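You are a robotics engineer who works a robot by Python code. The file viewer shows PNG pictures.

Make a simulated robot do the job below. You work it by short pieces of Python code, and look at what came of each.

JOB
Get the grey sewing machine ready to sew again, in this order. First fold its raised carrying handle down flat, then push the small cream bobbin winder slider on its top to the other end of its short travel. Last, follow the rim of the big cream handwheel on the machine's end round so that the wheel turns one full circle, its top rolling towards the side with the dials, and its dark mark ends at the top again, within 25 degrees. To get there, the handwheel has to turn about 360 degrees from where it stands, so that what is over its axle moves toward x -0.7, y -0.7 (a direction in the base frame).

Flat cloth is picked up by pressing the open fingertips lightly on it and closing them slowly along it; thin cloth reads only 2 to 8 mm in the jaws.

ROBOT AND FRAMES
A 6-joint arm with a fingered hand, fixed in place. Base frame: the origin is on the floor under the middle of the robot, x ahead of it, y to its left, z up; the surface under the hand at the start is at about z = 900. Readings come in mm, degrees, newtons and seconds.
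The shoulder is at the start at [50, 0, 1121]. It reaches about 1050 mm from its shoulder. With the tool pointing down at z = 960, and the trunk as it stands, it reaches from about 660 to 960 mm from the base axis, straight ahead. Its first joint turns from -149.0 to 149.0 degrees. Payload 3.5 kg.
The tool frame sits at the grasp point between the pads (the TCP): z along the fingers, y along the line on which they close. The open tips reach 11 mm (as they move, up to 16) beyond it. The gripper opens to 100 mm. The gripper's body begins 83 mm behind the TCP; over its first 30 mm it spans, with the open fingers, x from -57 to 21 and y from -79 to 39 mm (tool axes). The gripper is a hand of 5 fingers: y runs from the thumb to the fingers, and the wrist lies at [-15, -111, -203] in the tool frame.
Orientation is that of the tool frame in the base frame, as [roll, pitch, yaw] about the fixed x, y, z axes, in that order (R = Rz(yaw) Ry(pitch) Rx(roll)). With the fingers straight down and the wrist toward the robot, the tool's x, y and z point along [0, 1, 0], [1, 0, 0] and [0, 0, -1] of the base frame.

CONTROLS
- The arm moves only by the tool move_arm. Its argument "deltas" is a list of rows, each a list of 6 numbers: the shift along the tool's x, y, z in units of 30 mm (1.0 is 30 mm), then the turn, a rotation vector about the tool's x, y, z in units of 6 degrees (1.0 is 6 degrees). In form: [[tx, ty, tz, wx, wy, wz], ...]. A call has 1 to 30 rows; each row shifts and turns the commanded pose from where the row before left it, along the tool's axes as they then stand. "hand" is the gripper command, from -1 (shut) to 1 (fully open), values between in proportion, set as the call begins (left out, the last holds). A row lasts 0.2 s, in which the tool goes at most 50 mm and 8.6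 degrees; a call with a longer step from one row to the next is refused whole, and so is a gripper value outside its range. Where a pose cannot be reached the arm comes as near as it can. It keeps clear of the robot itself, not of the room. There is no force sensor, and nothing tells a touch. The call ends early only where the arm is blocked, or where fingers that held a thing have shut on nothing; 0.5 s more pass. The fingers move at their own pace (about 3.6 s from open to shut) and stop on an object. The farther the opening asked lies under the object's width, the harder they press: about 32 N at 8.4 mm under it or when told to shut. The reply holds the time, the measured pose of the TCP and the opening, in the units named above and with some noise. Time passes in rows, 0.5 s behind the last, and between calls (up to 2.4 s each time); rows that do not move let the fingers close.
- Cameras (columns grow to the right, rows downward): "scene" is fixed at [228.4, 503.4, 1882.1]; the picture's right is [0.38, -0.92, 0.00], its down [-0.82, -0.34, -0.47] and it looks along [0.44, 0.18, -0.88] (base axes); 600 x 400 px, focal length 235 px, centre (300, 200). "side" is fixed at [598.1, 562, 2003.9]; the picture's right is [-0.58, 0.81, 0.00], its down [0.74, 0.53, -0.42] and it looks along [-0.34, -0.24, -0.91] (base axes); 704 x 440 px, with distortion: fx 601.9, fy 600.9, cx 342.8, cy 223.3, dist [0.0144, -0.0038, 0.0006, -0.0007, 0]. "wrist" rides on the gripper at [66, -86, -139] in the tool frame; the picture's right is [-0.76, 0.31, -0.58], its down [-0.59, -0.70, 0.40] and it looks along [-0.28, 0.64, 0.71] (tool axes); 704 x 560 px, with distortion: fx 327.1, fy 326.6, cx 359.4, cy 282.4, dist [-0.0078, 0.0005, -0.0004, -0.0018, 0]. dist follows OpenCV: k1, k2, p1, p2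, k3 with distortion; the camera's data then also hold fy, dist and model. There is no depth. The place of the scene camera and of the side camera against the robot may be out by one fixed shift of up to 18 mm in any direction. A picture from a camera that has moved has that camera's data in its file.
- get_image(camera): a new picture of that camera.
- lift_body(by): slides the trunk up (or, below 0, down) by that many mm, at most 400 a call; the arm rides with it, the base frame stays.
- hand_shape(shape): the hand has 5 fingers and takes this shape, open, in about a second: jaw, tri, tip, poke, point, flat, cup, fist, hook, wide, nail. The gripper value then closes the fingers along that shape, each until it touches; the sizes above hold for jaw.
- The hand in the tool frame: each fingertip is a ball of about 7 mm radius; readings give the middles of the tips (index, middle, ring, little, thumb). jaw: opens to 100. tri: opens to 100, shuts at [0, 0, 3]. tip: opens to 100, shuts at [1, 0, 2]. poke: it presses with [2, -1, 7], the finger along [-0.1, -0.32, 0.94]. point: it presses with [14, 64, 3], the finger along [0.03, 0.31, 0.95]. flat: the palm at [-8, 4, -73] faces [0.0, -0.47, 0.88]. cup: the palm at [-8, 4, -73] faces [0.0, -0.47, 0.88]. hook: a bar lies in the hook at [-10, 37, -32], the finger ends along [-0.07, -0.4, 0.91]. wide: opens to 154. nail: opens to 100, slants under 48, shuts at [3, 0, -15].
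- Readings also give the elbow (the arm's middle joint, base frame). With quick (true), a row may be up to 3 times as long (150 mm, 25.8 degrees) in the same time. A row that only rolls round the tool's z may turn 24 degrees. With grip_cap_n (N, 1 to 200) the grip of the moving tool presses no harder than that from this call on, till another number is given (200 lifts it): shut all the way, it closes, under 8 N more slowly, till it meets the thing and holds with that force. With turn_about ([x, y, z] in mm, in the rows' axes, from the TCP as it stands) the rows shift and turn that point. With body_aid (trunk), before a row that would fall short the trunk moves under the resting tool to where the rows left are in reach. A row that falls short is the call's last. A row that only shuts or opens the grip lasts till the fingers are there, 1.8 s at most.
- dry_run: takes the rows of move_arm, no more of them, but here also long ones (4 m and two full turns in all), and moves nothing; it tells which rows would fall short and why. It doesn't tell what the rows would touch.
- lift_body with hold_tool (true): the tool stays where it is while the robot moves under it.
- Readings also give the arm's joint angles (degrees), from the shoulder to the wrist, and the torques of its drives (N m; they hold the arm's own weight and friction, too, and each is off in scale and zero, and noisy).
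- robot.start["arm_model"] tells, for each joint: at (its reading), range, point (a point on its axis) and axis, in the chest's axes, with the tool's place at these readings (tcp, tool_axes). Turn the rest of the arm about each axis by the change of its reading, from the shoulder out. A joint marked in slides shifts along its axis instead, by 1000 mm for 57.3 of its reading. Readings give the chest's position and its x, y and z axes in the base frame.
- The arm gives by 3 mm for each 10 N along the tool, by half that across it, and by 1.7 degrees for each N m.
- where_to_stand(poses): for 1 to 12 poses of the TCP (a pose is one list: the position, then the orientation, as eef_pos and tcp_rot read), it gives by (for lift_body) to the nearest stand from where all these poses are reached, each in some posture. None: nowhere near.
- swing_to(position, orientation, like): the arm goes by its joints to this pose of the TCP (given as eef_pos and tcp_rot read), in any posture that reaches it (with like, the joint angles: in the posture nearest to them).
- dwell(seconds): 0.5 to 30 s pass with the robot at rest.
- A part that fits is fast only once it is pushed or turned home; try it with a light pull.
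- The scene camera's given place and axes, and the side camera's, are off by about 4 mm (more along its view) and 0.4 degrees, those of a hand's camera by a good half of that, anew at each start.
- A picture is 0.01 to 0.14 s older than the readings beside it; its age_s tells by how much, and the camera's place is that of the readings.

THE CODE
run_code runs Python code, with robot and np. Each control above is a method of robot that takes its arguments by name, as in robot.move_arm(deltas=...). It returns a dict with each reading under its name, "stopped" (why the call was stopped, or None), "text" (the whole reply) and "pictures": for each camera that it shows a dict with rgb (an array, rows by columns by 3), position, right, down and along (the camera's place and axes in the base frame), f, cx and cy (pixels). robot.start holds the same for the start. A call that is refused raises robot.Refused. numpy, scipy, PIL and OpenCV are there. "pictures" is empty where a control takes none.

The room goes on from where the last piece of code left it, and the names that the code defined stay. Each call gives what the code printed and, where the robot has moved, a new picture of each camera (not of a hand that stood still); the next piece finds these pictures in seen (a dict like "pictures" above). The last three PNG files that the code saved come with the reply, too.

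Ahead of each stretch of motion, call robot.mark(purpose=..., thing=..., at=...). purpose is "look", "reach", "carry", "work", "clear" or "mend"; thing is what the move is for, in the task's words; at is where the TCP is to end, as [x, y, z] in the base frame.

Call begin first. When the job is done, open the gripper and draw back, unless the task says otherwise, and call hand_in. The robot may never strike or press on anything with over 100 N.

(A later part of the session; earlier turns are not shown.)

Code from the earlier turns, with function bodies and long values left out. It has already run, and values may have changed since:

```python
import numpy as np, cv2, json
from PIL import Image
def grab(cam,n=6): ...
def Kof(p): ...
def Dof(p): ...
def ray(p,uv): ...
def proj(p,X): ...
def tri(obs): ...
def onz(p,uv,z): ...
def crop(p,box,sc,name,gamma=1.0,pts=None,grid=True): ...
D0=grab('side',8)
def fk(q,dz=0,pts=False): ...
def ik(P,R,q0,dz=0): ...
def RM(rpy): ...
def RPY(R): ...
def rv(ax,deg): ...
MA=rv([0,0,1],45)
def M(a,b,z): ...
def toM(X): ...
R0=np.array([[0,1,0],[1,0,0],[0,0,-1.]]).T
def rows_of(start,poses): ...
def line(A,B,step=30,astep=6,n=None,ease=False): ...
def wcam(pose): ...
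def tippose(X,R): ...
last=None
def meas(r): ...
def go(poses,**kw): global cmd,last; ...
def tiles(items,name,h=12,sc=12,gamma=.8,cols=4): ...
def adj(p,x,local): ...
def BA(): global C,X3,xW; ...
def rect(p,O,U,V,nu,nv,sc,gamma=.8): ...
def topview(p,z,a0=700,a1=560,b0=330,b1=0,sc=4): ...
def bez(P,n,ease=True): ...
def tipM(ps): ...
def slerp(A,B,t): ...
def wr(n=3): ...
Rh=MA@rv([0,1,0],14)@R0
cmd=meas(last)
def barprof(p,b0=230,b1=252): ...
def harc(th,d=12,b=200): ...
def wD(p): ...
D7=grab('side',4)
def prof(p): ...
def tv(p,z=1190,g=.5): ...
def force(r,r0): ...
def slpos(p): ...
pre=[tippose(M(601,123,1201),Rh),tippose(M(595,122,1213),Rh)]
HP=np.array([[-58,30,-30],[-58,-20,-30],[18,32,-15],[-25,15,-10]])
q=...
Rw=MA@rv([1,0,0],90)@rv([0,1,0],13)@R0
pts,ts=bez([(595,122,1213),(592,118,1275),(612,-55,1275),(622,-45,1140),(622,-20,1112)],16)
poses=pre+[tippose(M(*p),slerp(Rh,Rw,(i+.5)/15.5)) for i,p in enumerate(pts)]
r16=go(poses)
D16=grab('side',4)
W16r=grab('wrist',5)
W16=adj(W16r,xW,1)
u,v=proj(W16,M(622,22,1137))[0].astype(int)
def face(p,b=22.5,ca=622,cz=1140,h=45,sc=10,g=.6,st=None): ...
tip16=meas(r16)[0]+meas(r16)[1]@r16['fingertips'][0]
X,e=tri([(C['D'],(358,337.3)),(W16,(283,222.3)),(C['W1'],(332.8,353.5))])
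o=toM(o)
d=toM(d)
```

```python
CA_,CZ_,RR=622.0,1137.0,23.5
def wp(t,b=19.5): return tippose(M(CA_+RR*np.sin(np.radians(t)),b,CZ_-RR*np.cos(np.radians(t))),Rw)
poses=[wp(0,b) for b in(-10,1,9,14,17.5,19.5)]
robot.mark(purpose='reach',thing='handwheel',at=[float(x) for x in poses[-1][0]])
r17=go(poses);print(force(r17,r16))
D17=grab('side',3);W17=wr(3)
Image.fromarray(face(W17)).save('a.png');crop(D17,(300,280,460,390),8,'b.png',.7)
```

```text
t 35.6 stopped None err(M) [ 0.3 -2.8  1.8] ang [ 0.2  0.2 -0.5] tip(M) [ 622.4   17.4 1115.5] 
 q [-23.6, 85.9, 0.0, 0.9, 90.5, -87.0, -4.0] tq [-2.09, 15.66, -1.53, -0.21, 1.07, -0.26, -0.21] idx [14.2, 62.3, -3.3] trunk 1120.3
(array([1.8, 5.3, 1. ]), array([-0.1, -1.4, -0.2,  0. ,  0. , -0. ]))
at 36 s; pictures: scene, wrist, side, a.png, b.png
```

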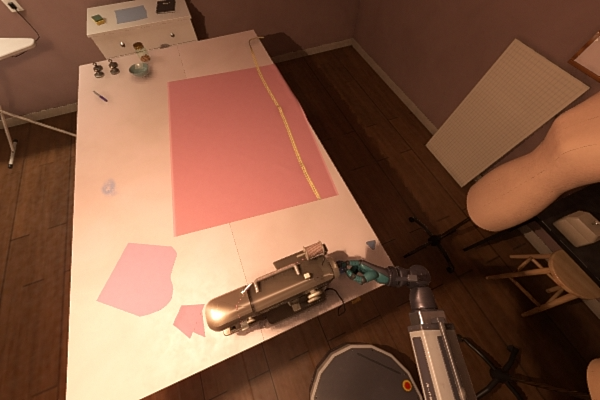

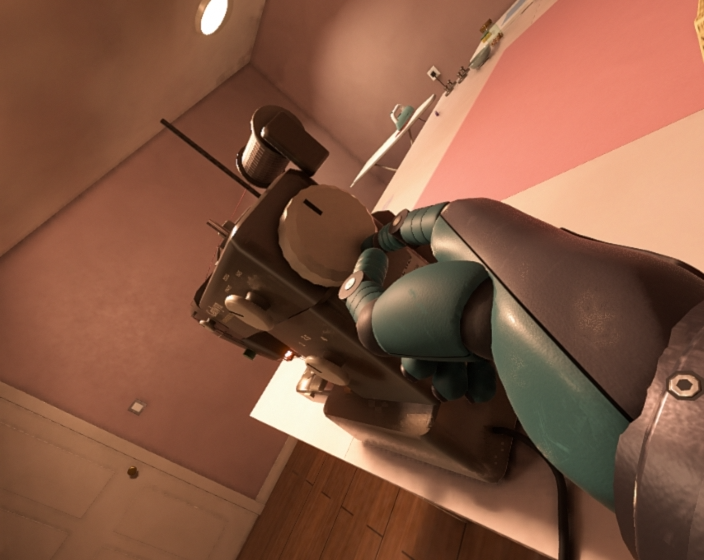

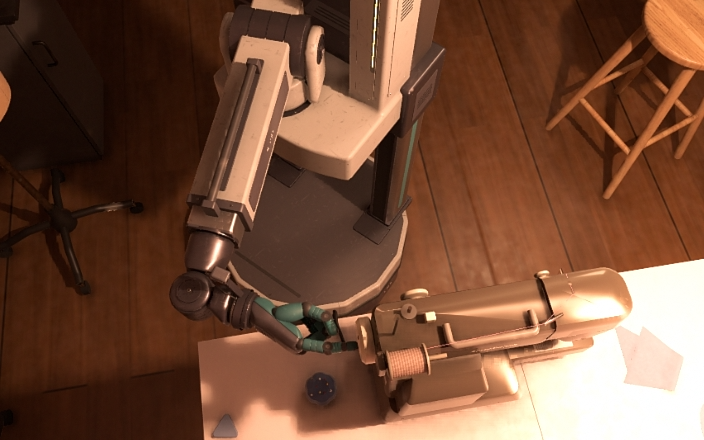

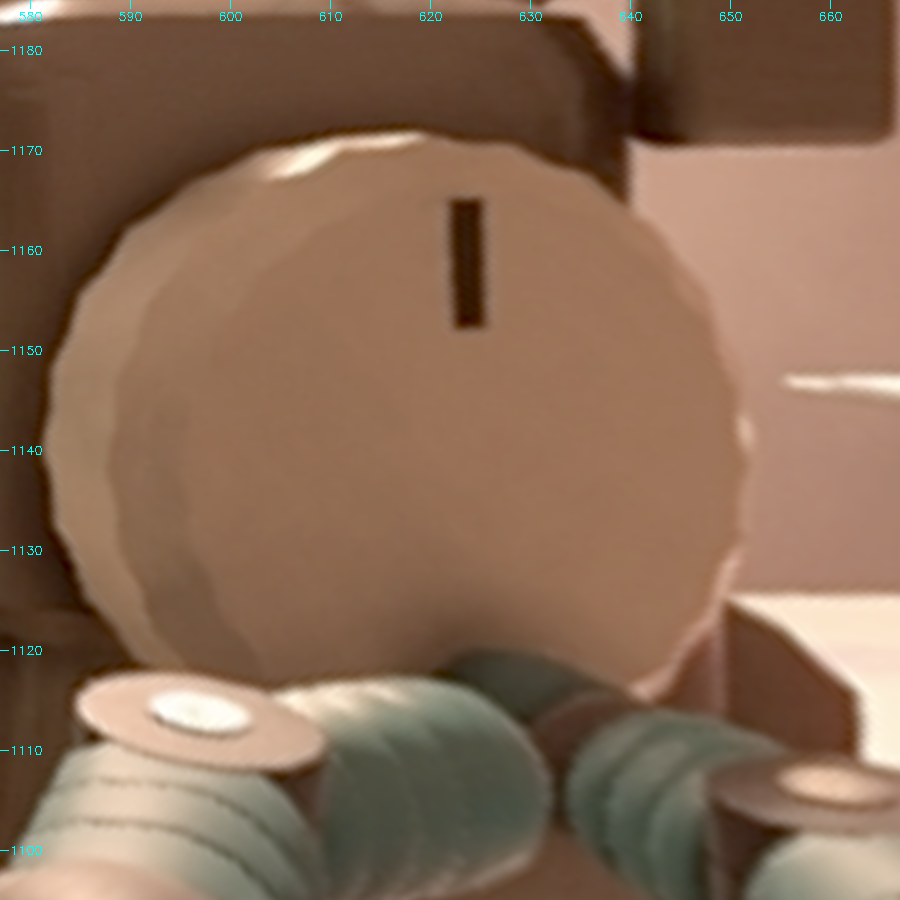

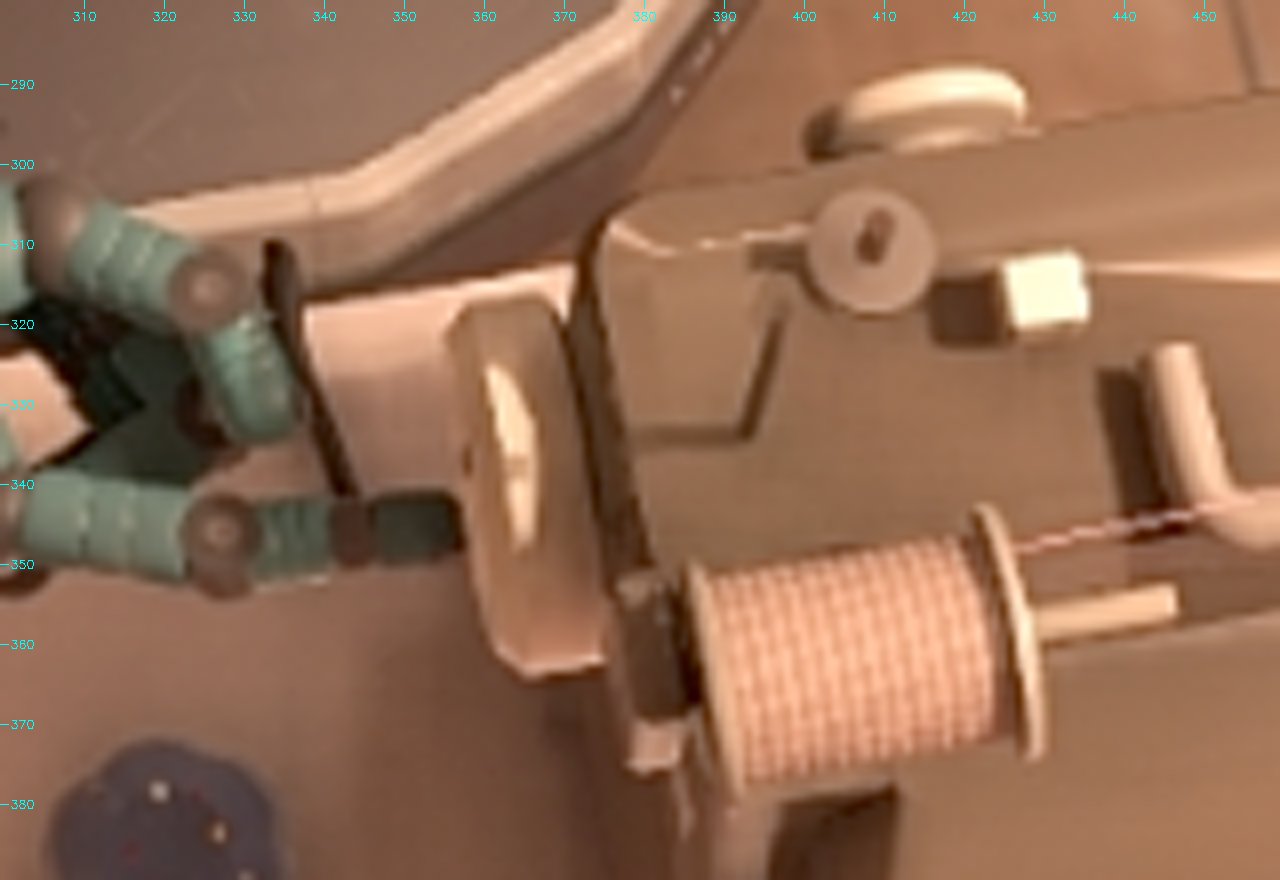

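```python
CA_,CZ_,RR=622.5,1136.7,23.0
def wp(t,b=20.5,tilt=None):
    if tilt is None: tilt=13+6*min(1,t/90)
    return tippose(M(CA_+RR*np.sin(np.radians(t)),b,CZ_-RR*np.cos(np.radians(t))),MA@rv([1,0,0],90)@rv([0,1,0],tilt)@R0)
def markang(p):
    im=rect(p,M(623.7-30,22.5,1138.3+30),M(1,0,0),np.array([0,0,-1.]),60,60,5,1).astype(float)
    yy,xx=np.mgrid[0:300,0:300];x=xx/5-30;y=30-yy/5
    g=im[...,0];ref=np.percentile(g[np.hypot(x,y)<25],70)
    m=((g<.5*ref)&(np.hypot(x,y)<28.5)).astype(np.uint8);n,lab,st,ce=cv2.connectedComponentsWithStats(m);out=[]
    for i in range(1,n):
        if 15<st[i,4]/25<70:
            P=np.stack([x[lab==i],y[lab==i]],1);c=P.mean(0);v=np.linalg.eigh(np.cov(P.T))[1][:,1];v*=np.sign(v@c)
            out.append((round(st[i,4]/25),round(float(np.hypot(*c)),1),round(float(np.degrees(np.arctan2(-c[0],c[1]))%360),1),round(float(np.degrees(np.arctan2(-v[0],v[1]))%360),1)))
    return out
print(markang(W16),markang(W17),ik(*wp(270),last['joint angles']))
robot.mark(purpose='work',thing='handwheel',at=[float(x) for x in wp(360)[0]])
r18=go([wp(t) for t in(6,15,26,38,50,62,73,83,90)]);print(force(r18,r16))
W18=wr(3);print(markang(W18))
Image.fromarray(face(W18)).save('a.png')
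```

```text
[(37, 20.9, 357.6, 1.0)] [(39, 20.4, 360.0, 1.9), (25, 27.2, 178.1, 89.2)] [-23.   88.4   0.    1.3  89.9 -94.   -1.6]
t 37.9 stopped None err(M) [-0.3 -3.5 -0.3] ang [-0.2  0.2 -0.6] tip(M) [ 645.6   17.7 1134.5] 
 q [-24.4, 88.7, 0.0, 3.7, 89.9, -92.1, -1.1] tq [-1.95, 17.27, -1.24, 2.07, 1.33, -0.31, -0.15] idx [12.5, 62.6, -3.4] trunk 1120.3
(array([1.4, 5. , 1.9]), array([ 0. , -0.4,  2.2,  0. , -0.1,  0. ]))
[(40, 20.9, 63.3, 68.0), (38, 24.7, 275.1, 250.9)]
at 38 s; pictures: scene, wrist, side, a.png
```

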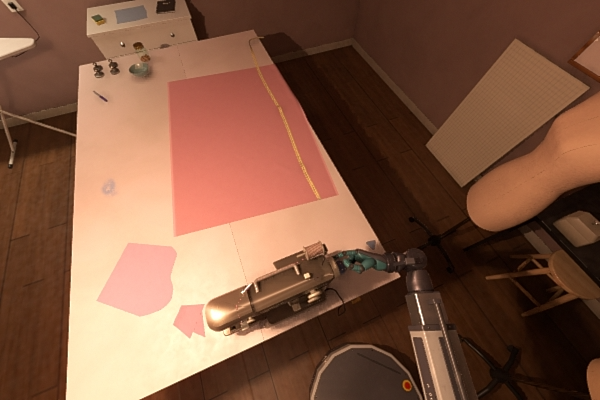

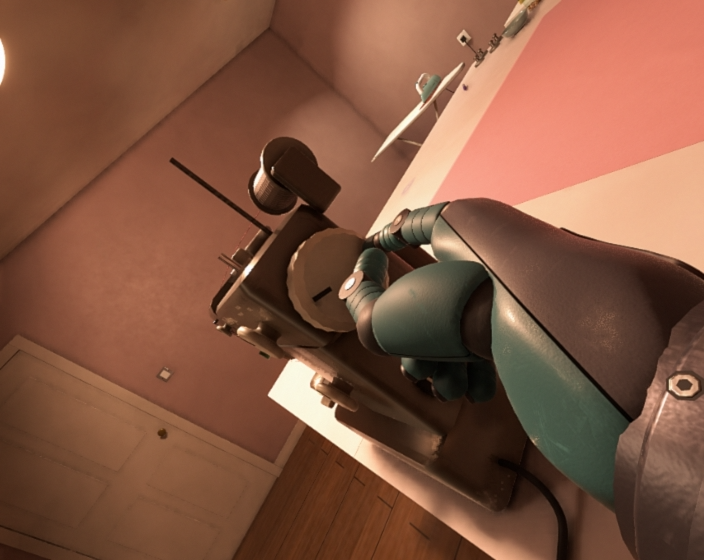

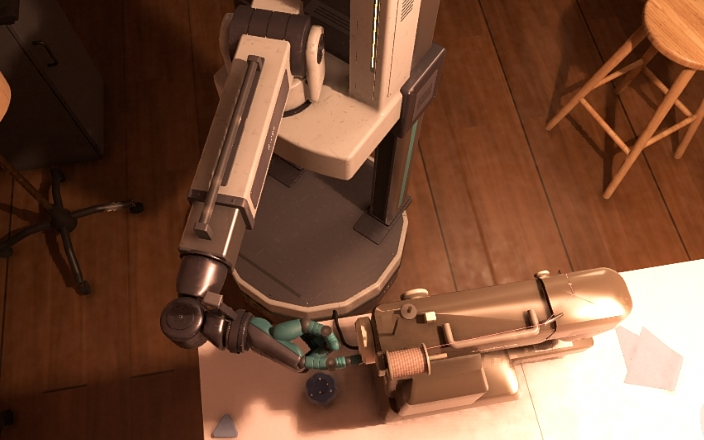

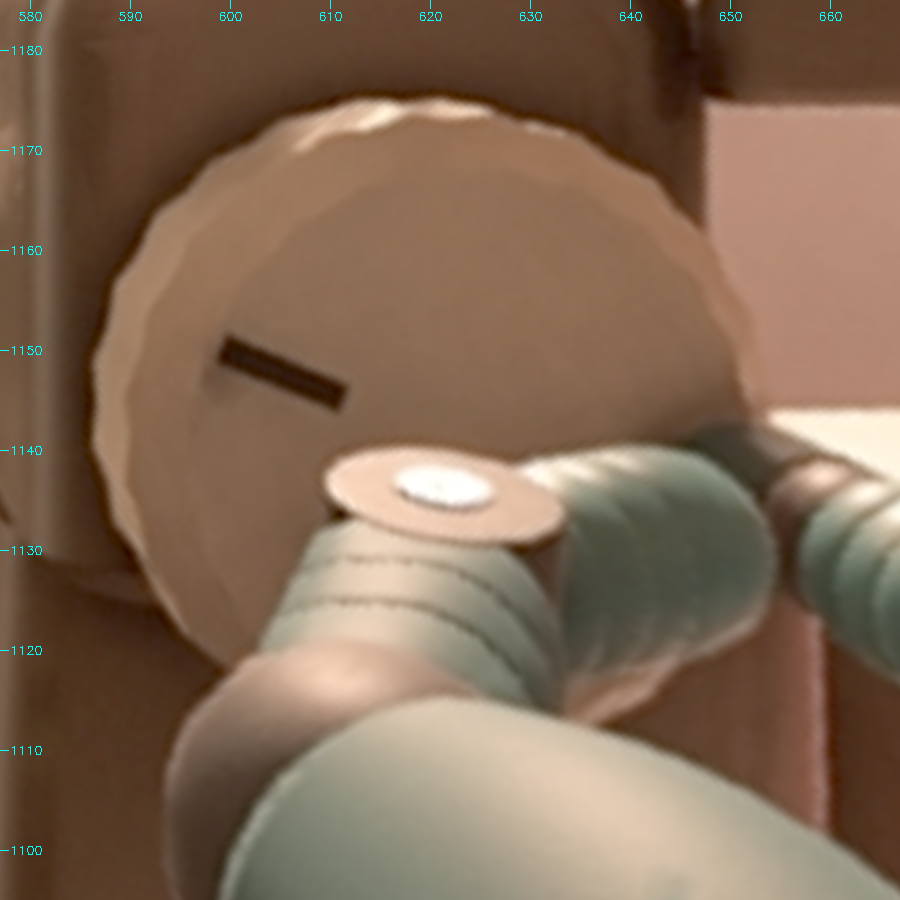

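```python
CZ_=1137.3
ts=[96]+list(np.linspace(106,352,19))+[360]
r19=go([wp(t,22) for t in ts]);print(force(r19,r16))
W19=wr(3);print(markang(W19))
Image.fromarray(face(W19)).save('a.png')
```

```text
t 42.5 stopped None err(M) [ 1.  -5.   0.3] ang [ 0.5  0.2 -0.8] tip(M) [ 623.8   16.  1115.2] 
 q [-23.5, 86.1, 0.0, 2.5, 90.4, -92.6, -4.0] tq [-4.32, 16.11, -0.92, -0.72, 0.32, -0.41, -0.23] idx [14.4, 62.1, -4.6] trunk 1120.3
(array([ 2.1,  9.2, -1.2]), array([ 0. ,  0.1,  0.2, -0. ,  0. , -0.1]))
[(38, 21.8, 0.9, 0.9)]
at 43 s; pictures: scene, wrist, side, a.png
```

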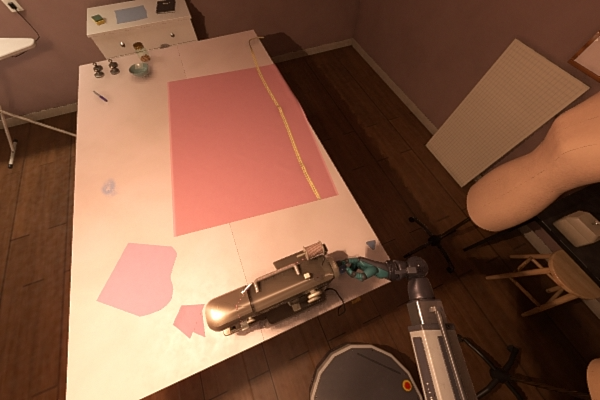

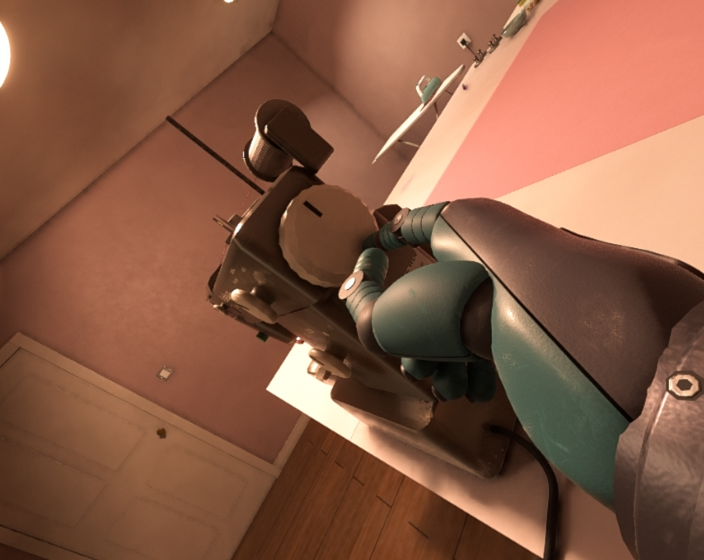

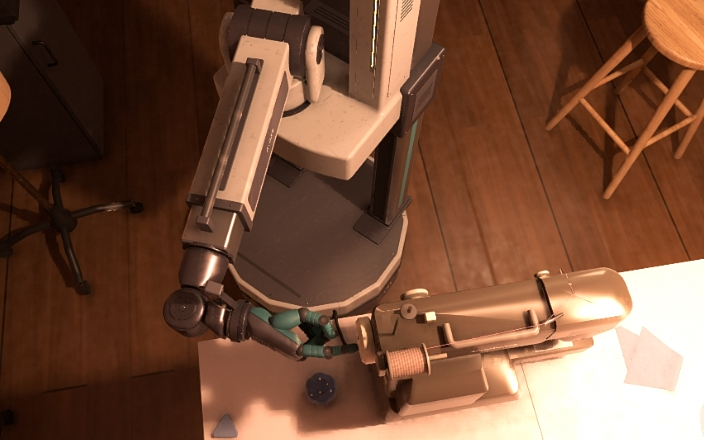

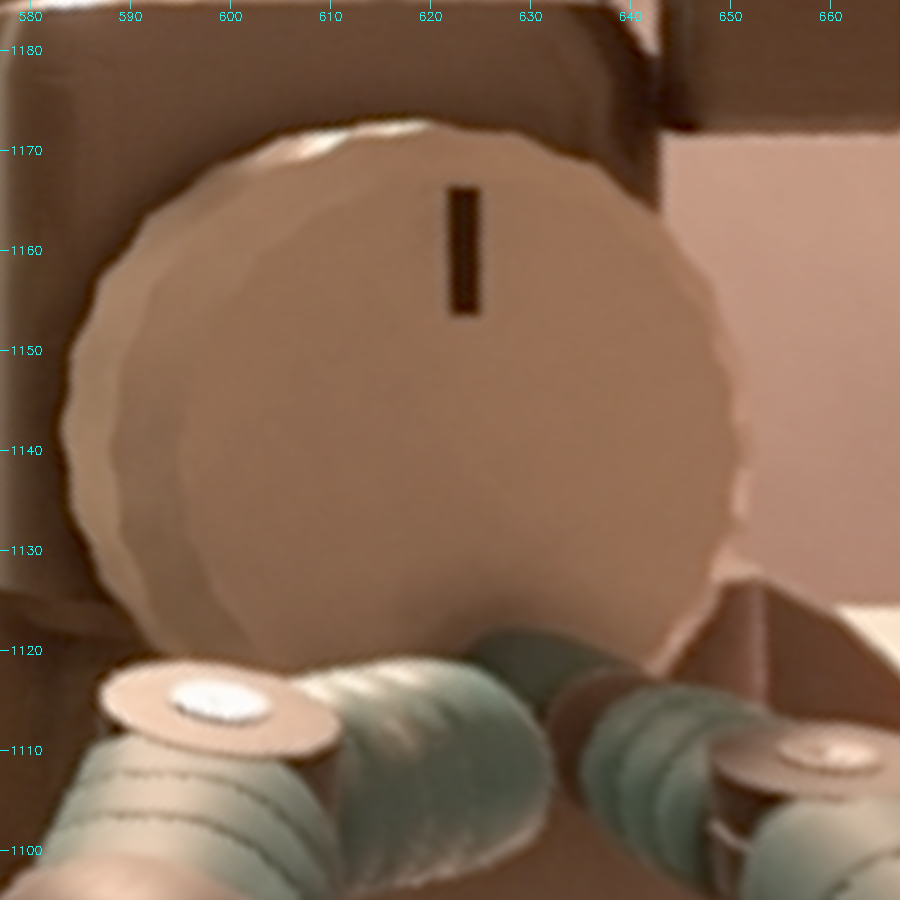

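```python
Re=cmd[1];t0=tipM(cmd)
poses=[tippose(M(*(t0+d)),Re) for d in np.array([(0,-6,0),(0,-16,0),(0,-35,3),(0,-62,12),(0,-88,24),(0,-106,34),(0,-114,38)])]
robot.mark(purpose='clear',thing='handwheel',at=[float(x) for x in poses[-1][0]])
r20=go(poses,hand=1)
r21=robot.hand_shape(shape='jaw');print(r21['gripper_width'])
W20=wr(3);D20=grab('side',4);S20=grab('scene',4)
print(markang(W20),slpos(D20));print(prof(D7));print(prof(D20))
Image.fromarray(face(W20)).save('a.png')
Image.fromarray(cv2.resize(np.vstack([D0['rgb'][250:440,290:650],D20['rgb'][250:440,290:650]]),None,fx=3,fy=3,interpolation=cv2.INTER_CUBIC)).save('b.png')
```

```text
t 45.3 stopped None err(M) [-0.9 -0.1 -0.3] ang [0.1 0.  0.2] tip(M) [ 620.6  -89.9 1152. ] 
 q [-13.1, 90.1, 0.0, 5.4, 90.1, -104.0, 0.2] tq [0.41, 17.1, -0.53, 2.29, 1.06, 0.24, -0.17] idx [14.0, 61.8, -2.4] trunk 1120.3
96.7
[(32, 19.8, 1.0, 1.3)] (np.float64(613.5), np.float64(624.5))
[ 99.  96.  89.  98. 131. 119.  96. 125. 160. 178. 191. 205. 203. 187.
 175. 167. 157. 141. 130. 132.]
[101.  98.  91. 100. 131. 120.  97. 127. 165. 183. 195. 208. 206. 191.
 179. 169. 157. 141. 130. 132.]
at 46 s; pictures: scene, wrist, side, a.png, b.png
```

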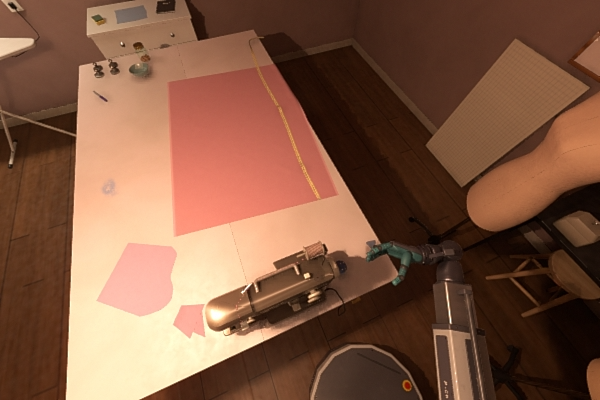

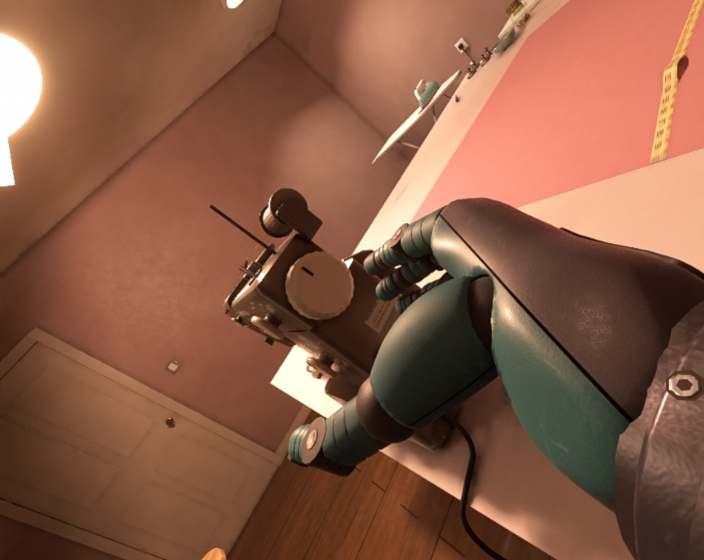

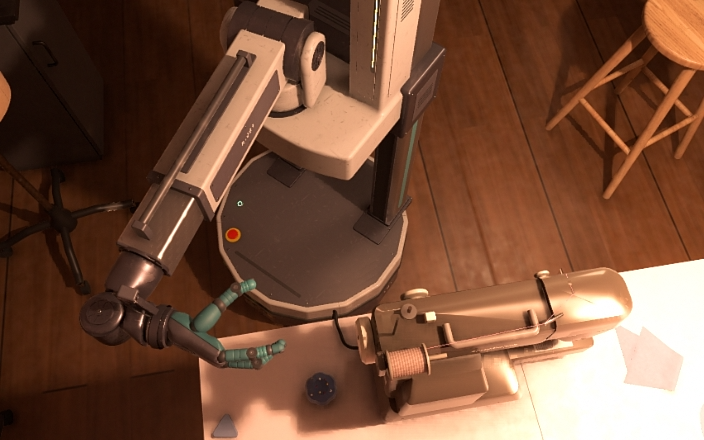

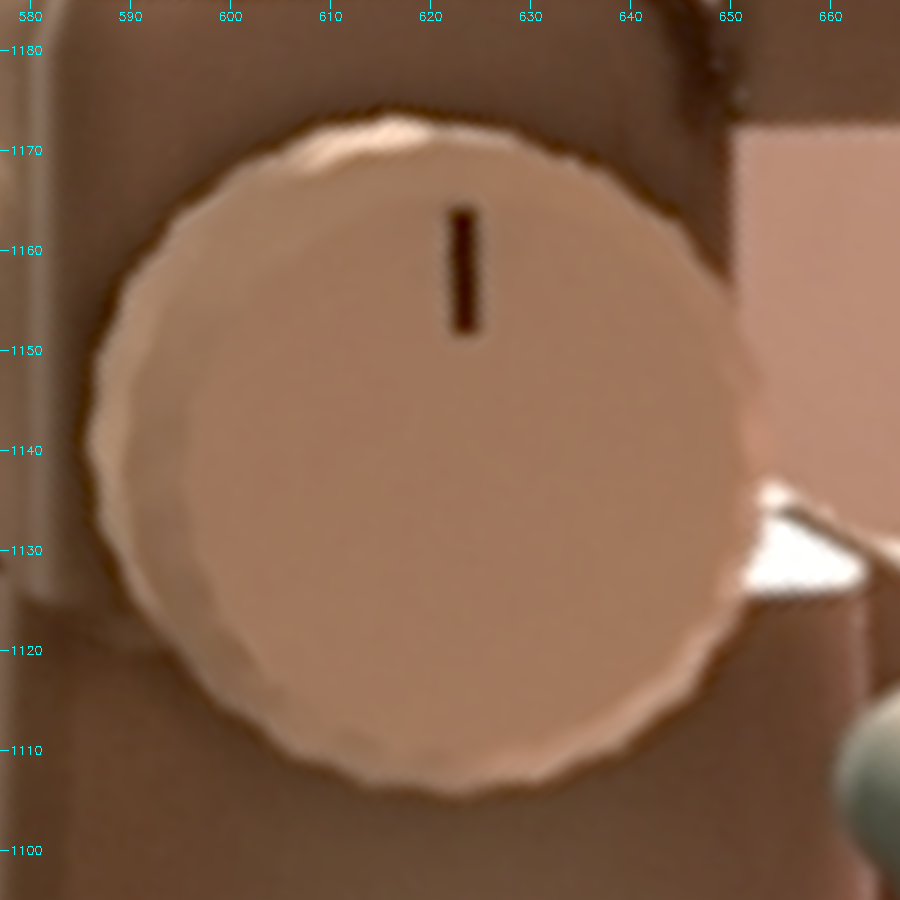

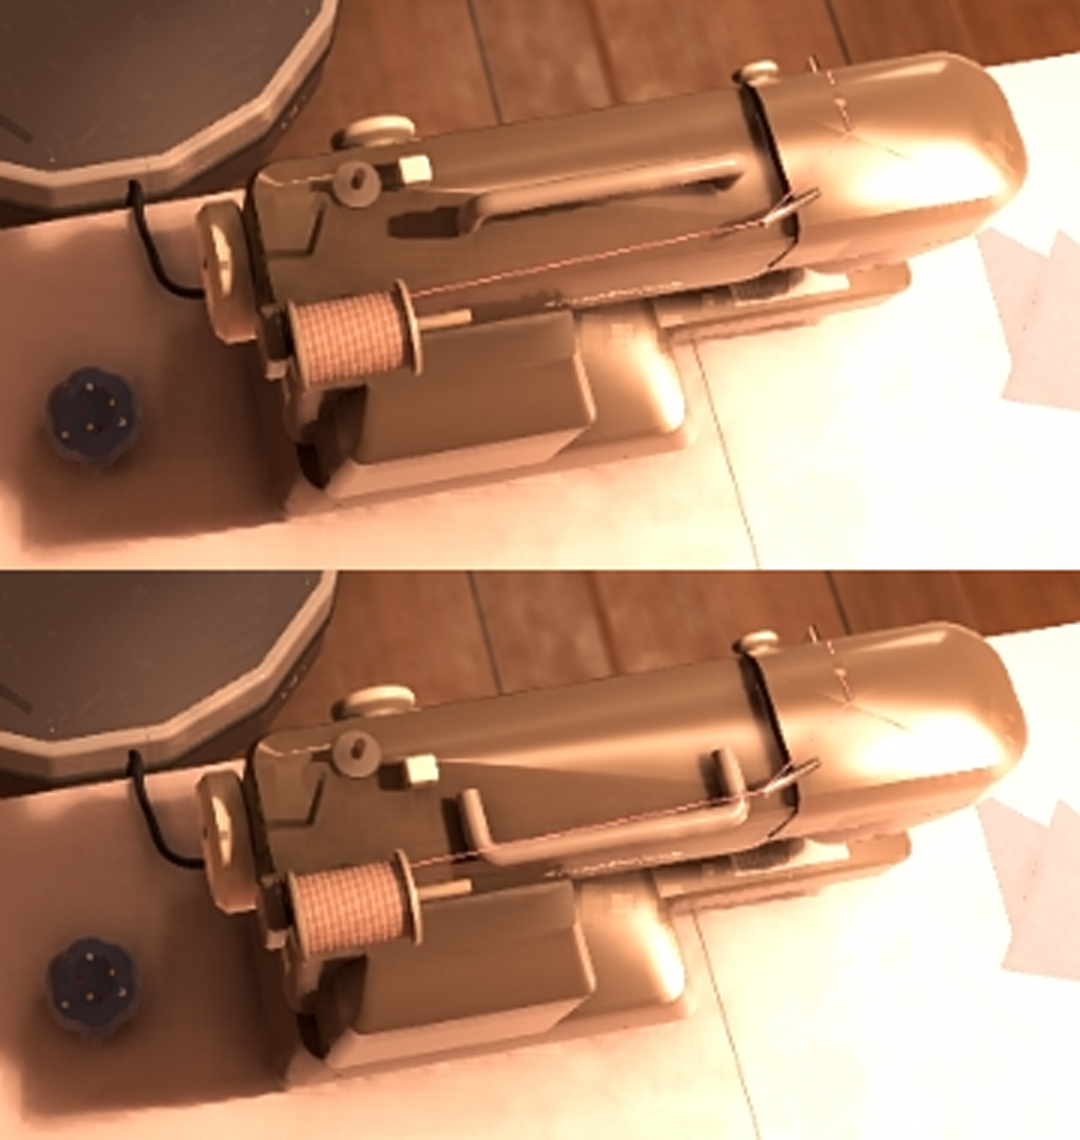

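Request:
hand_in()

```text
Handed in.
```

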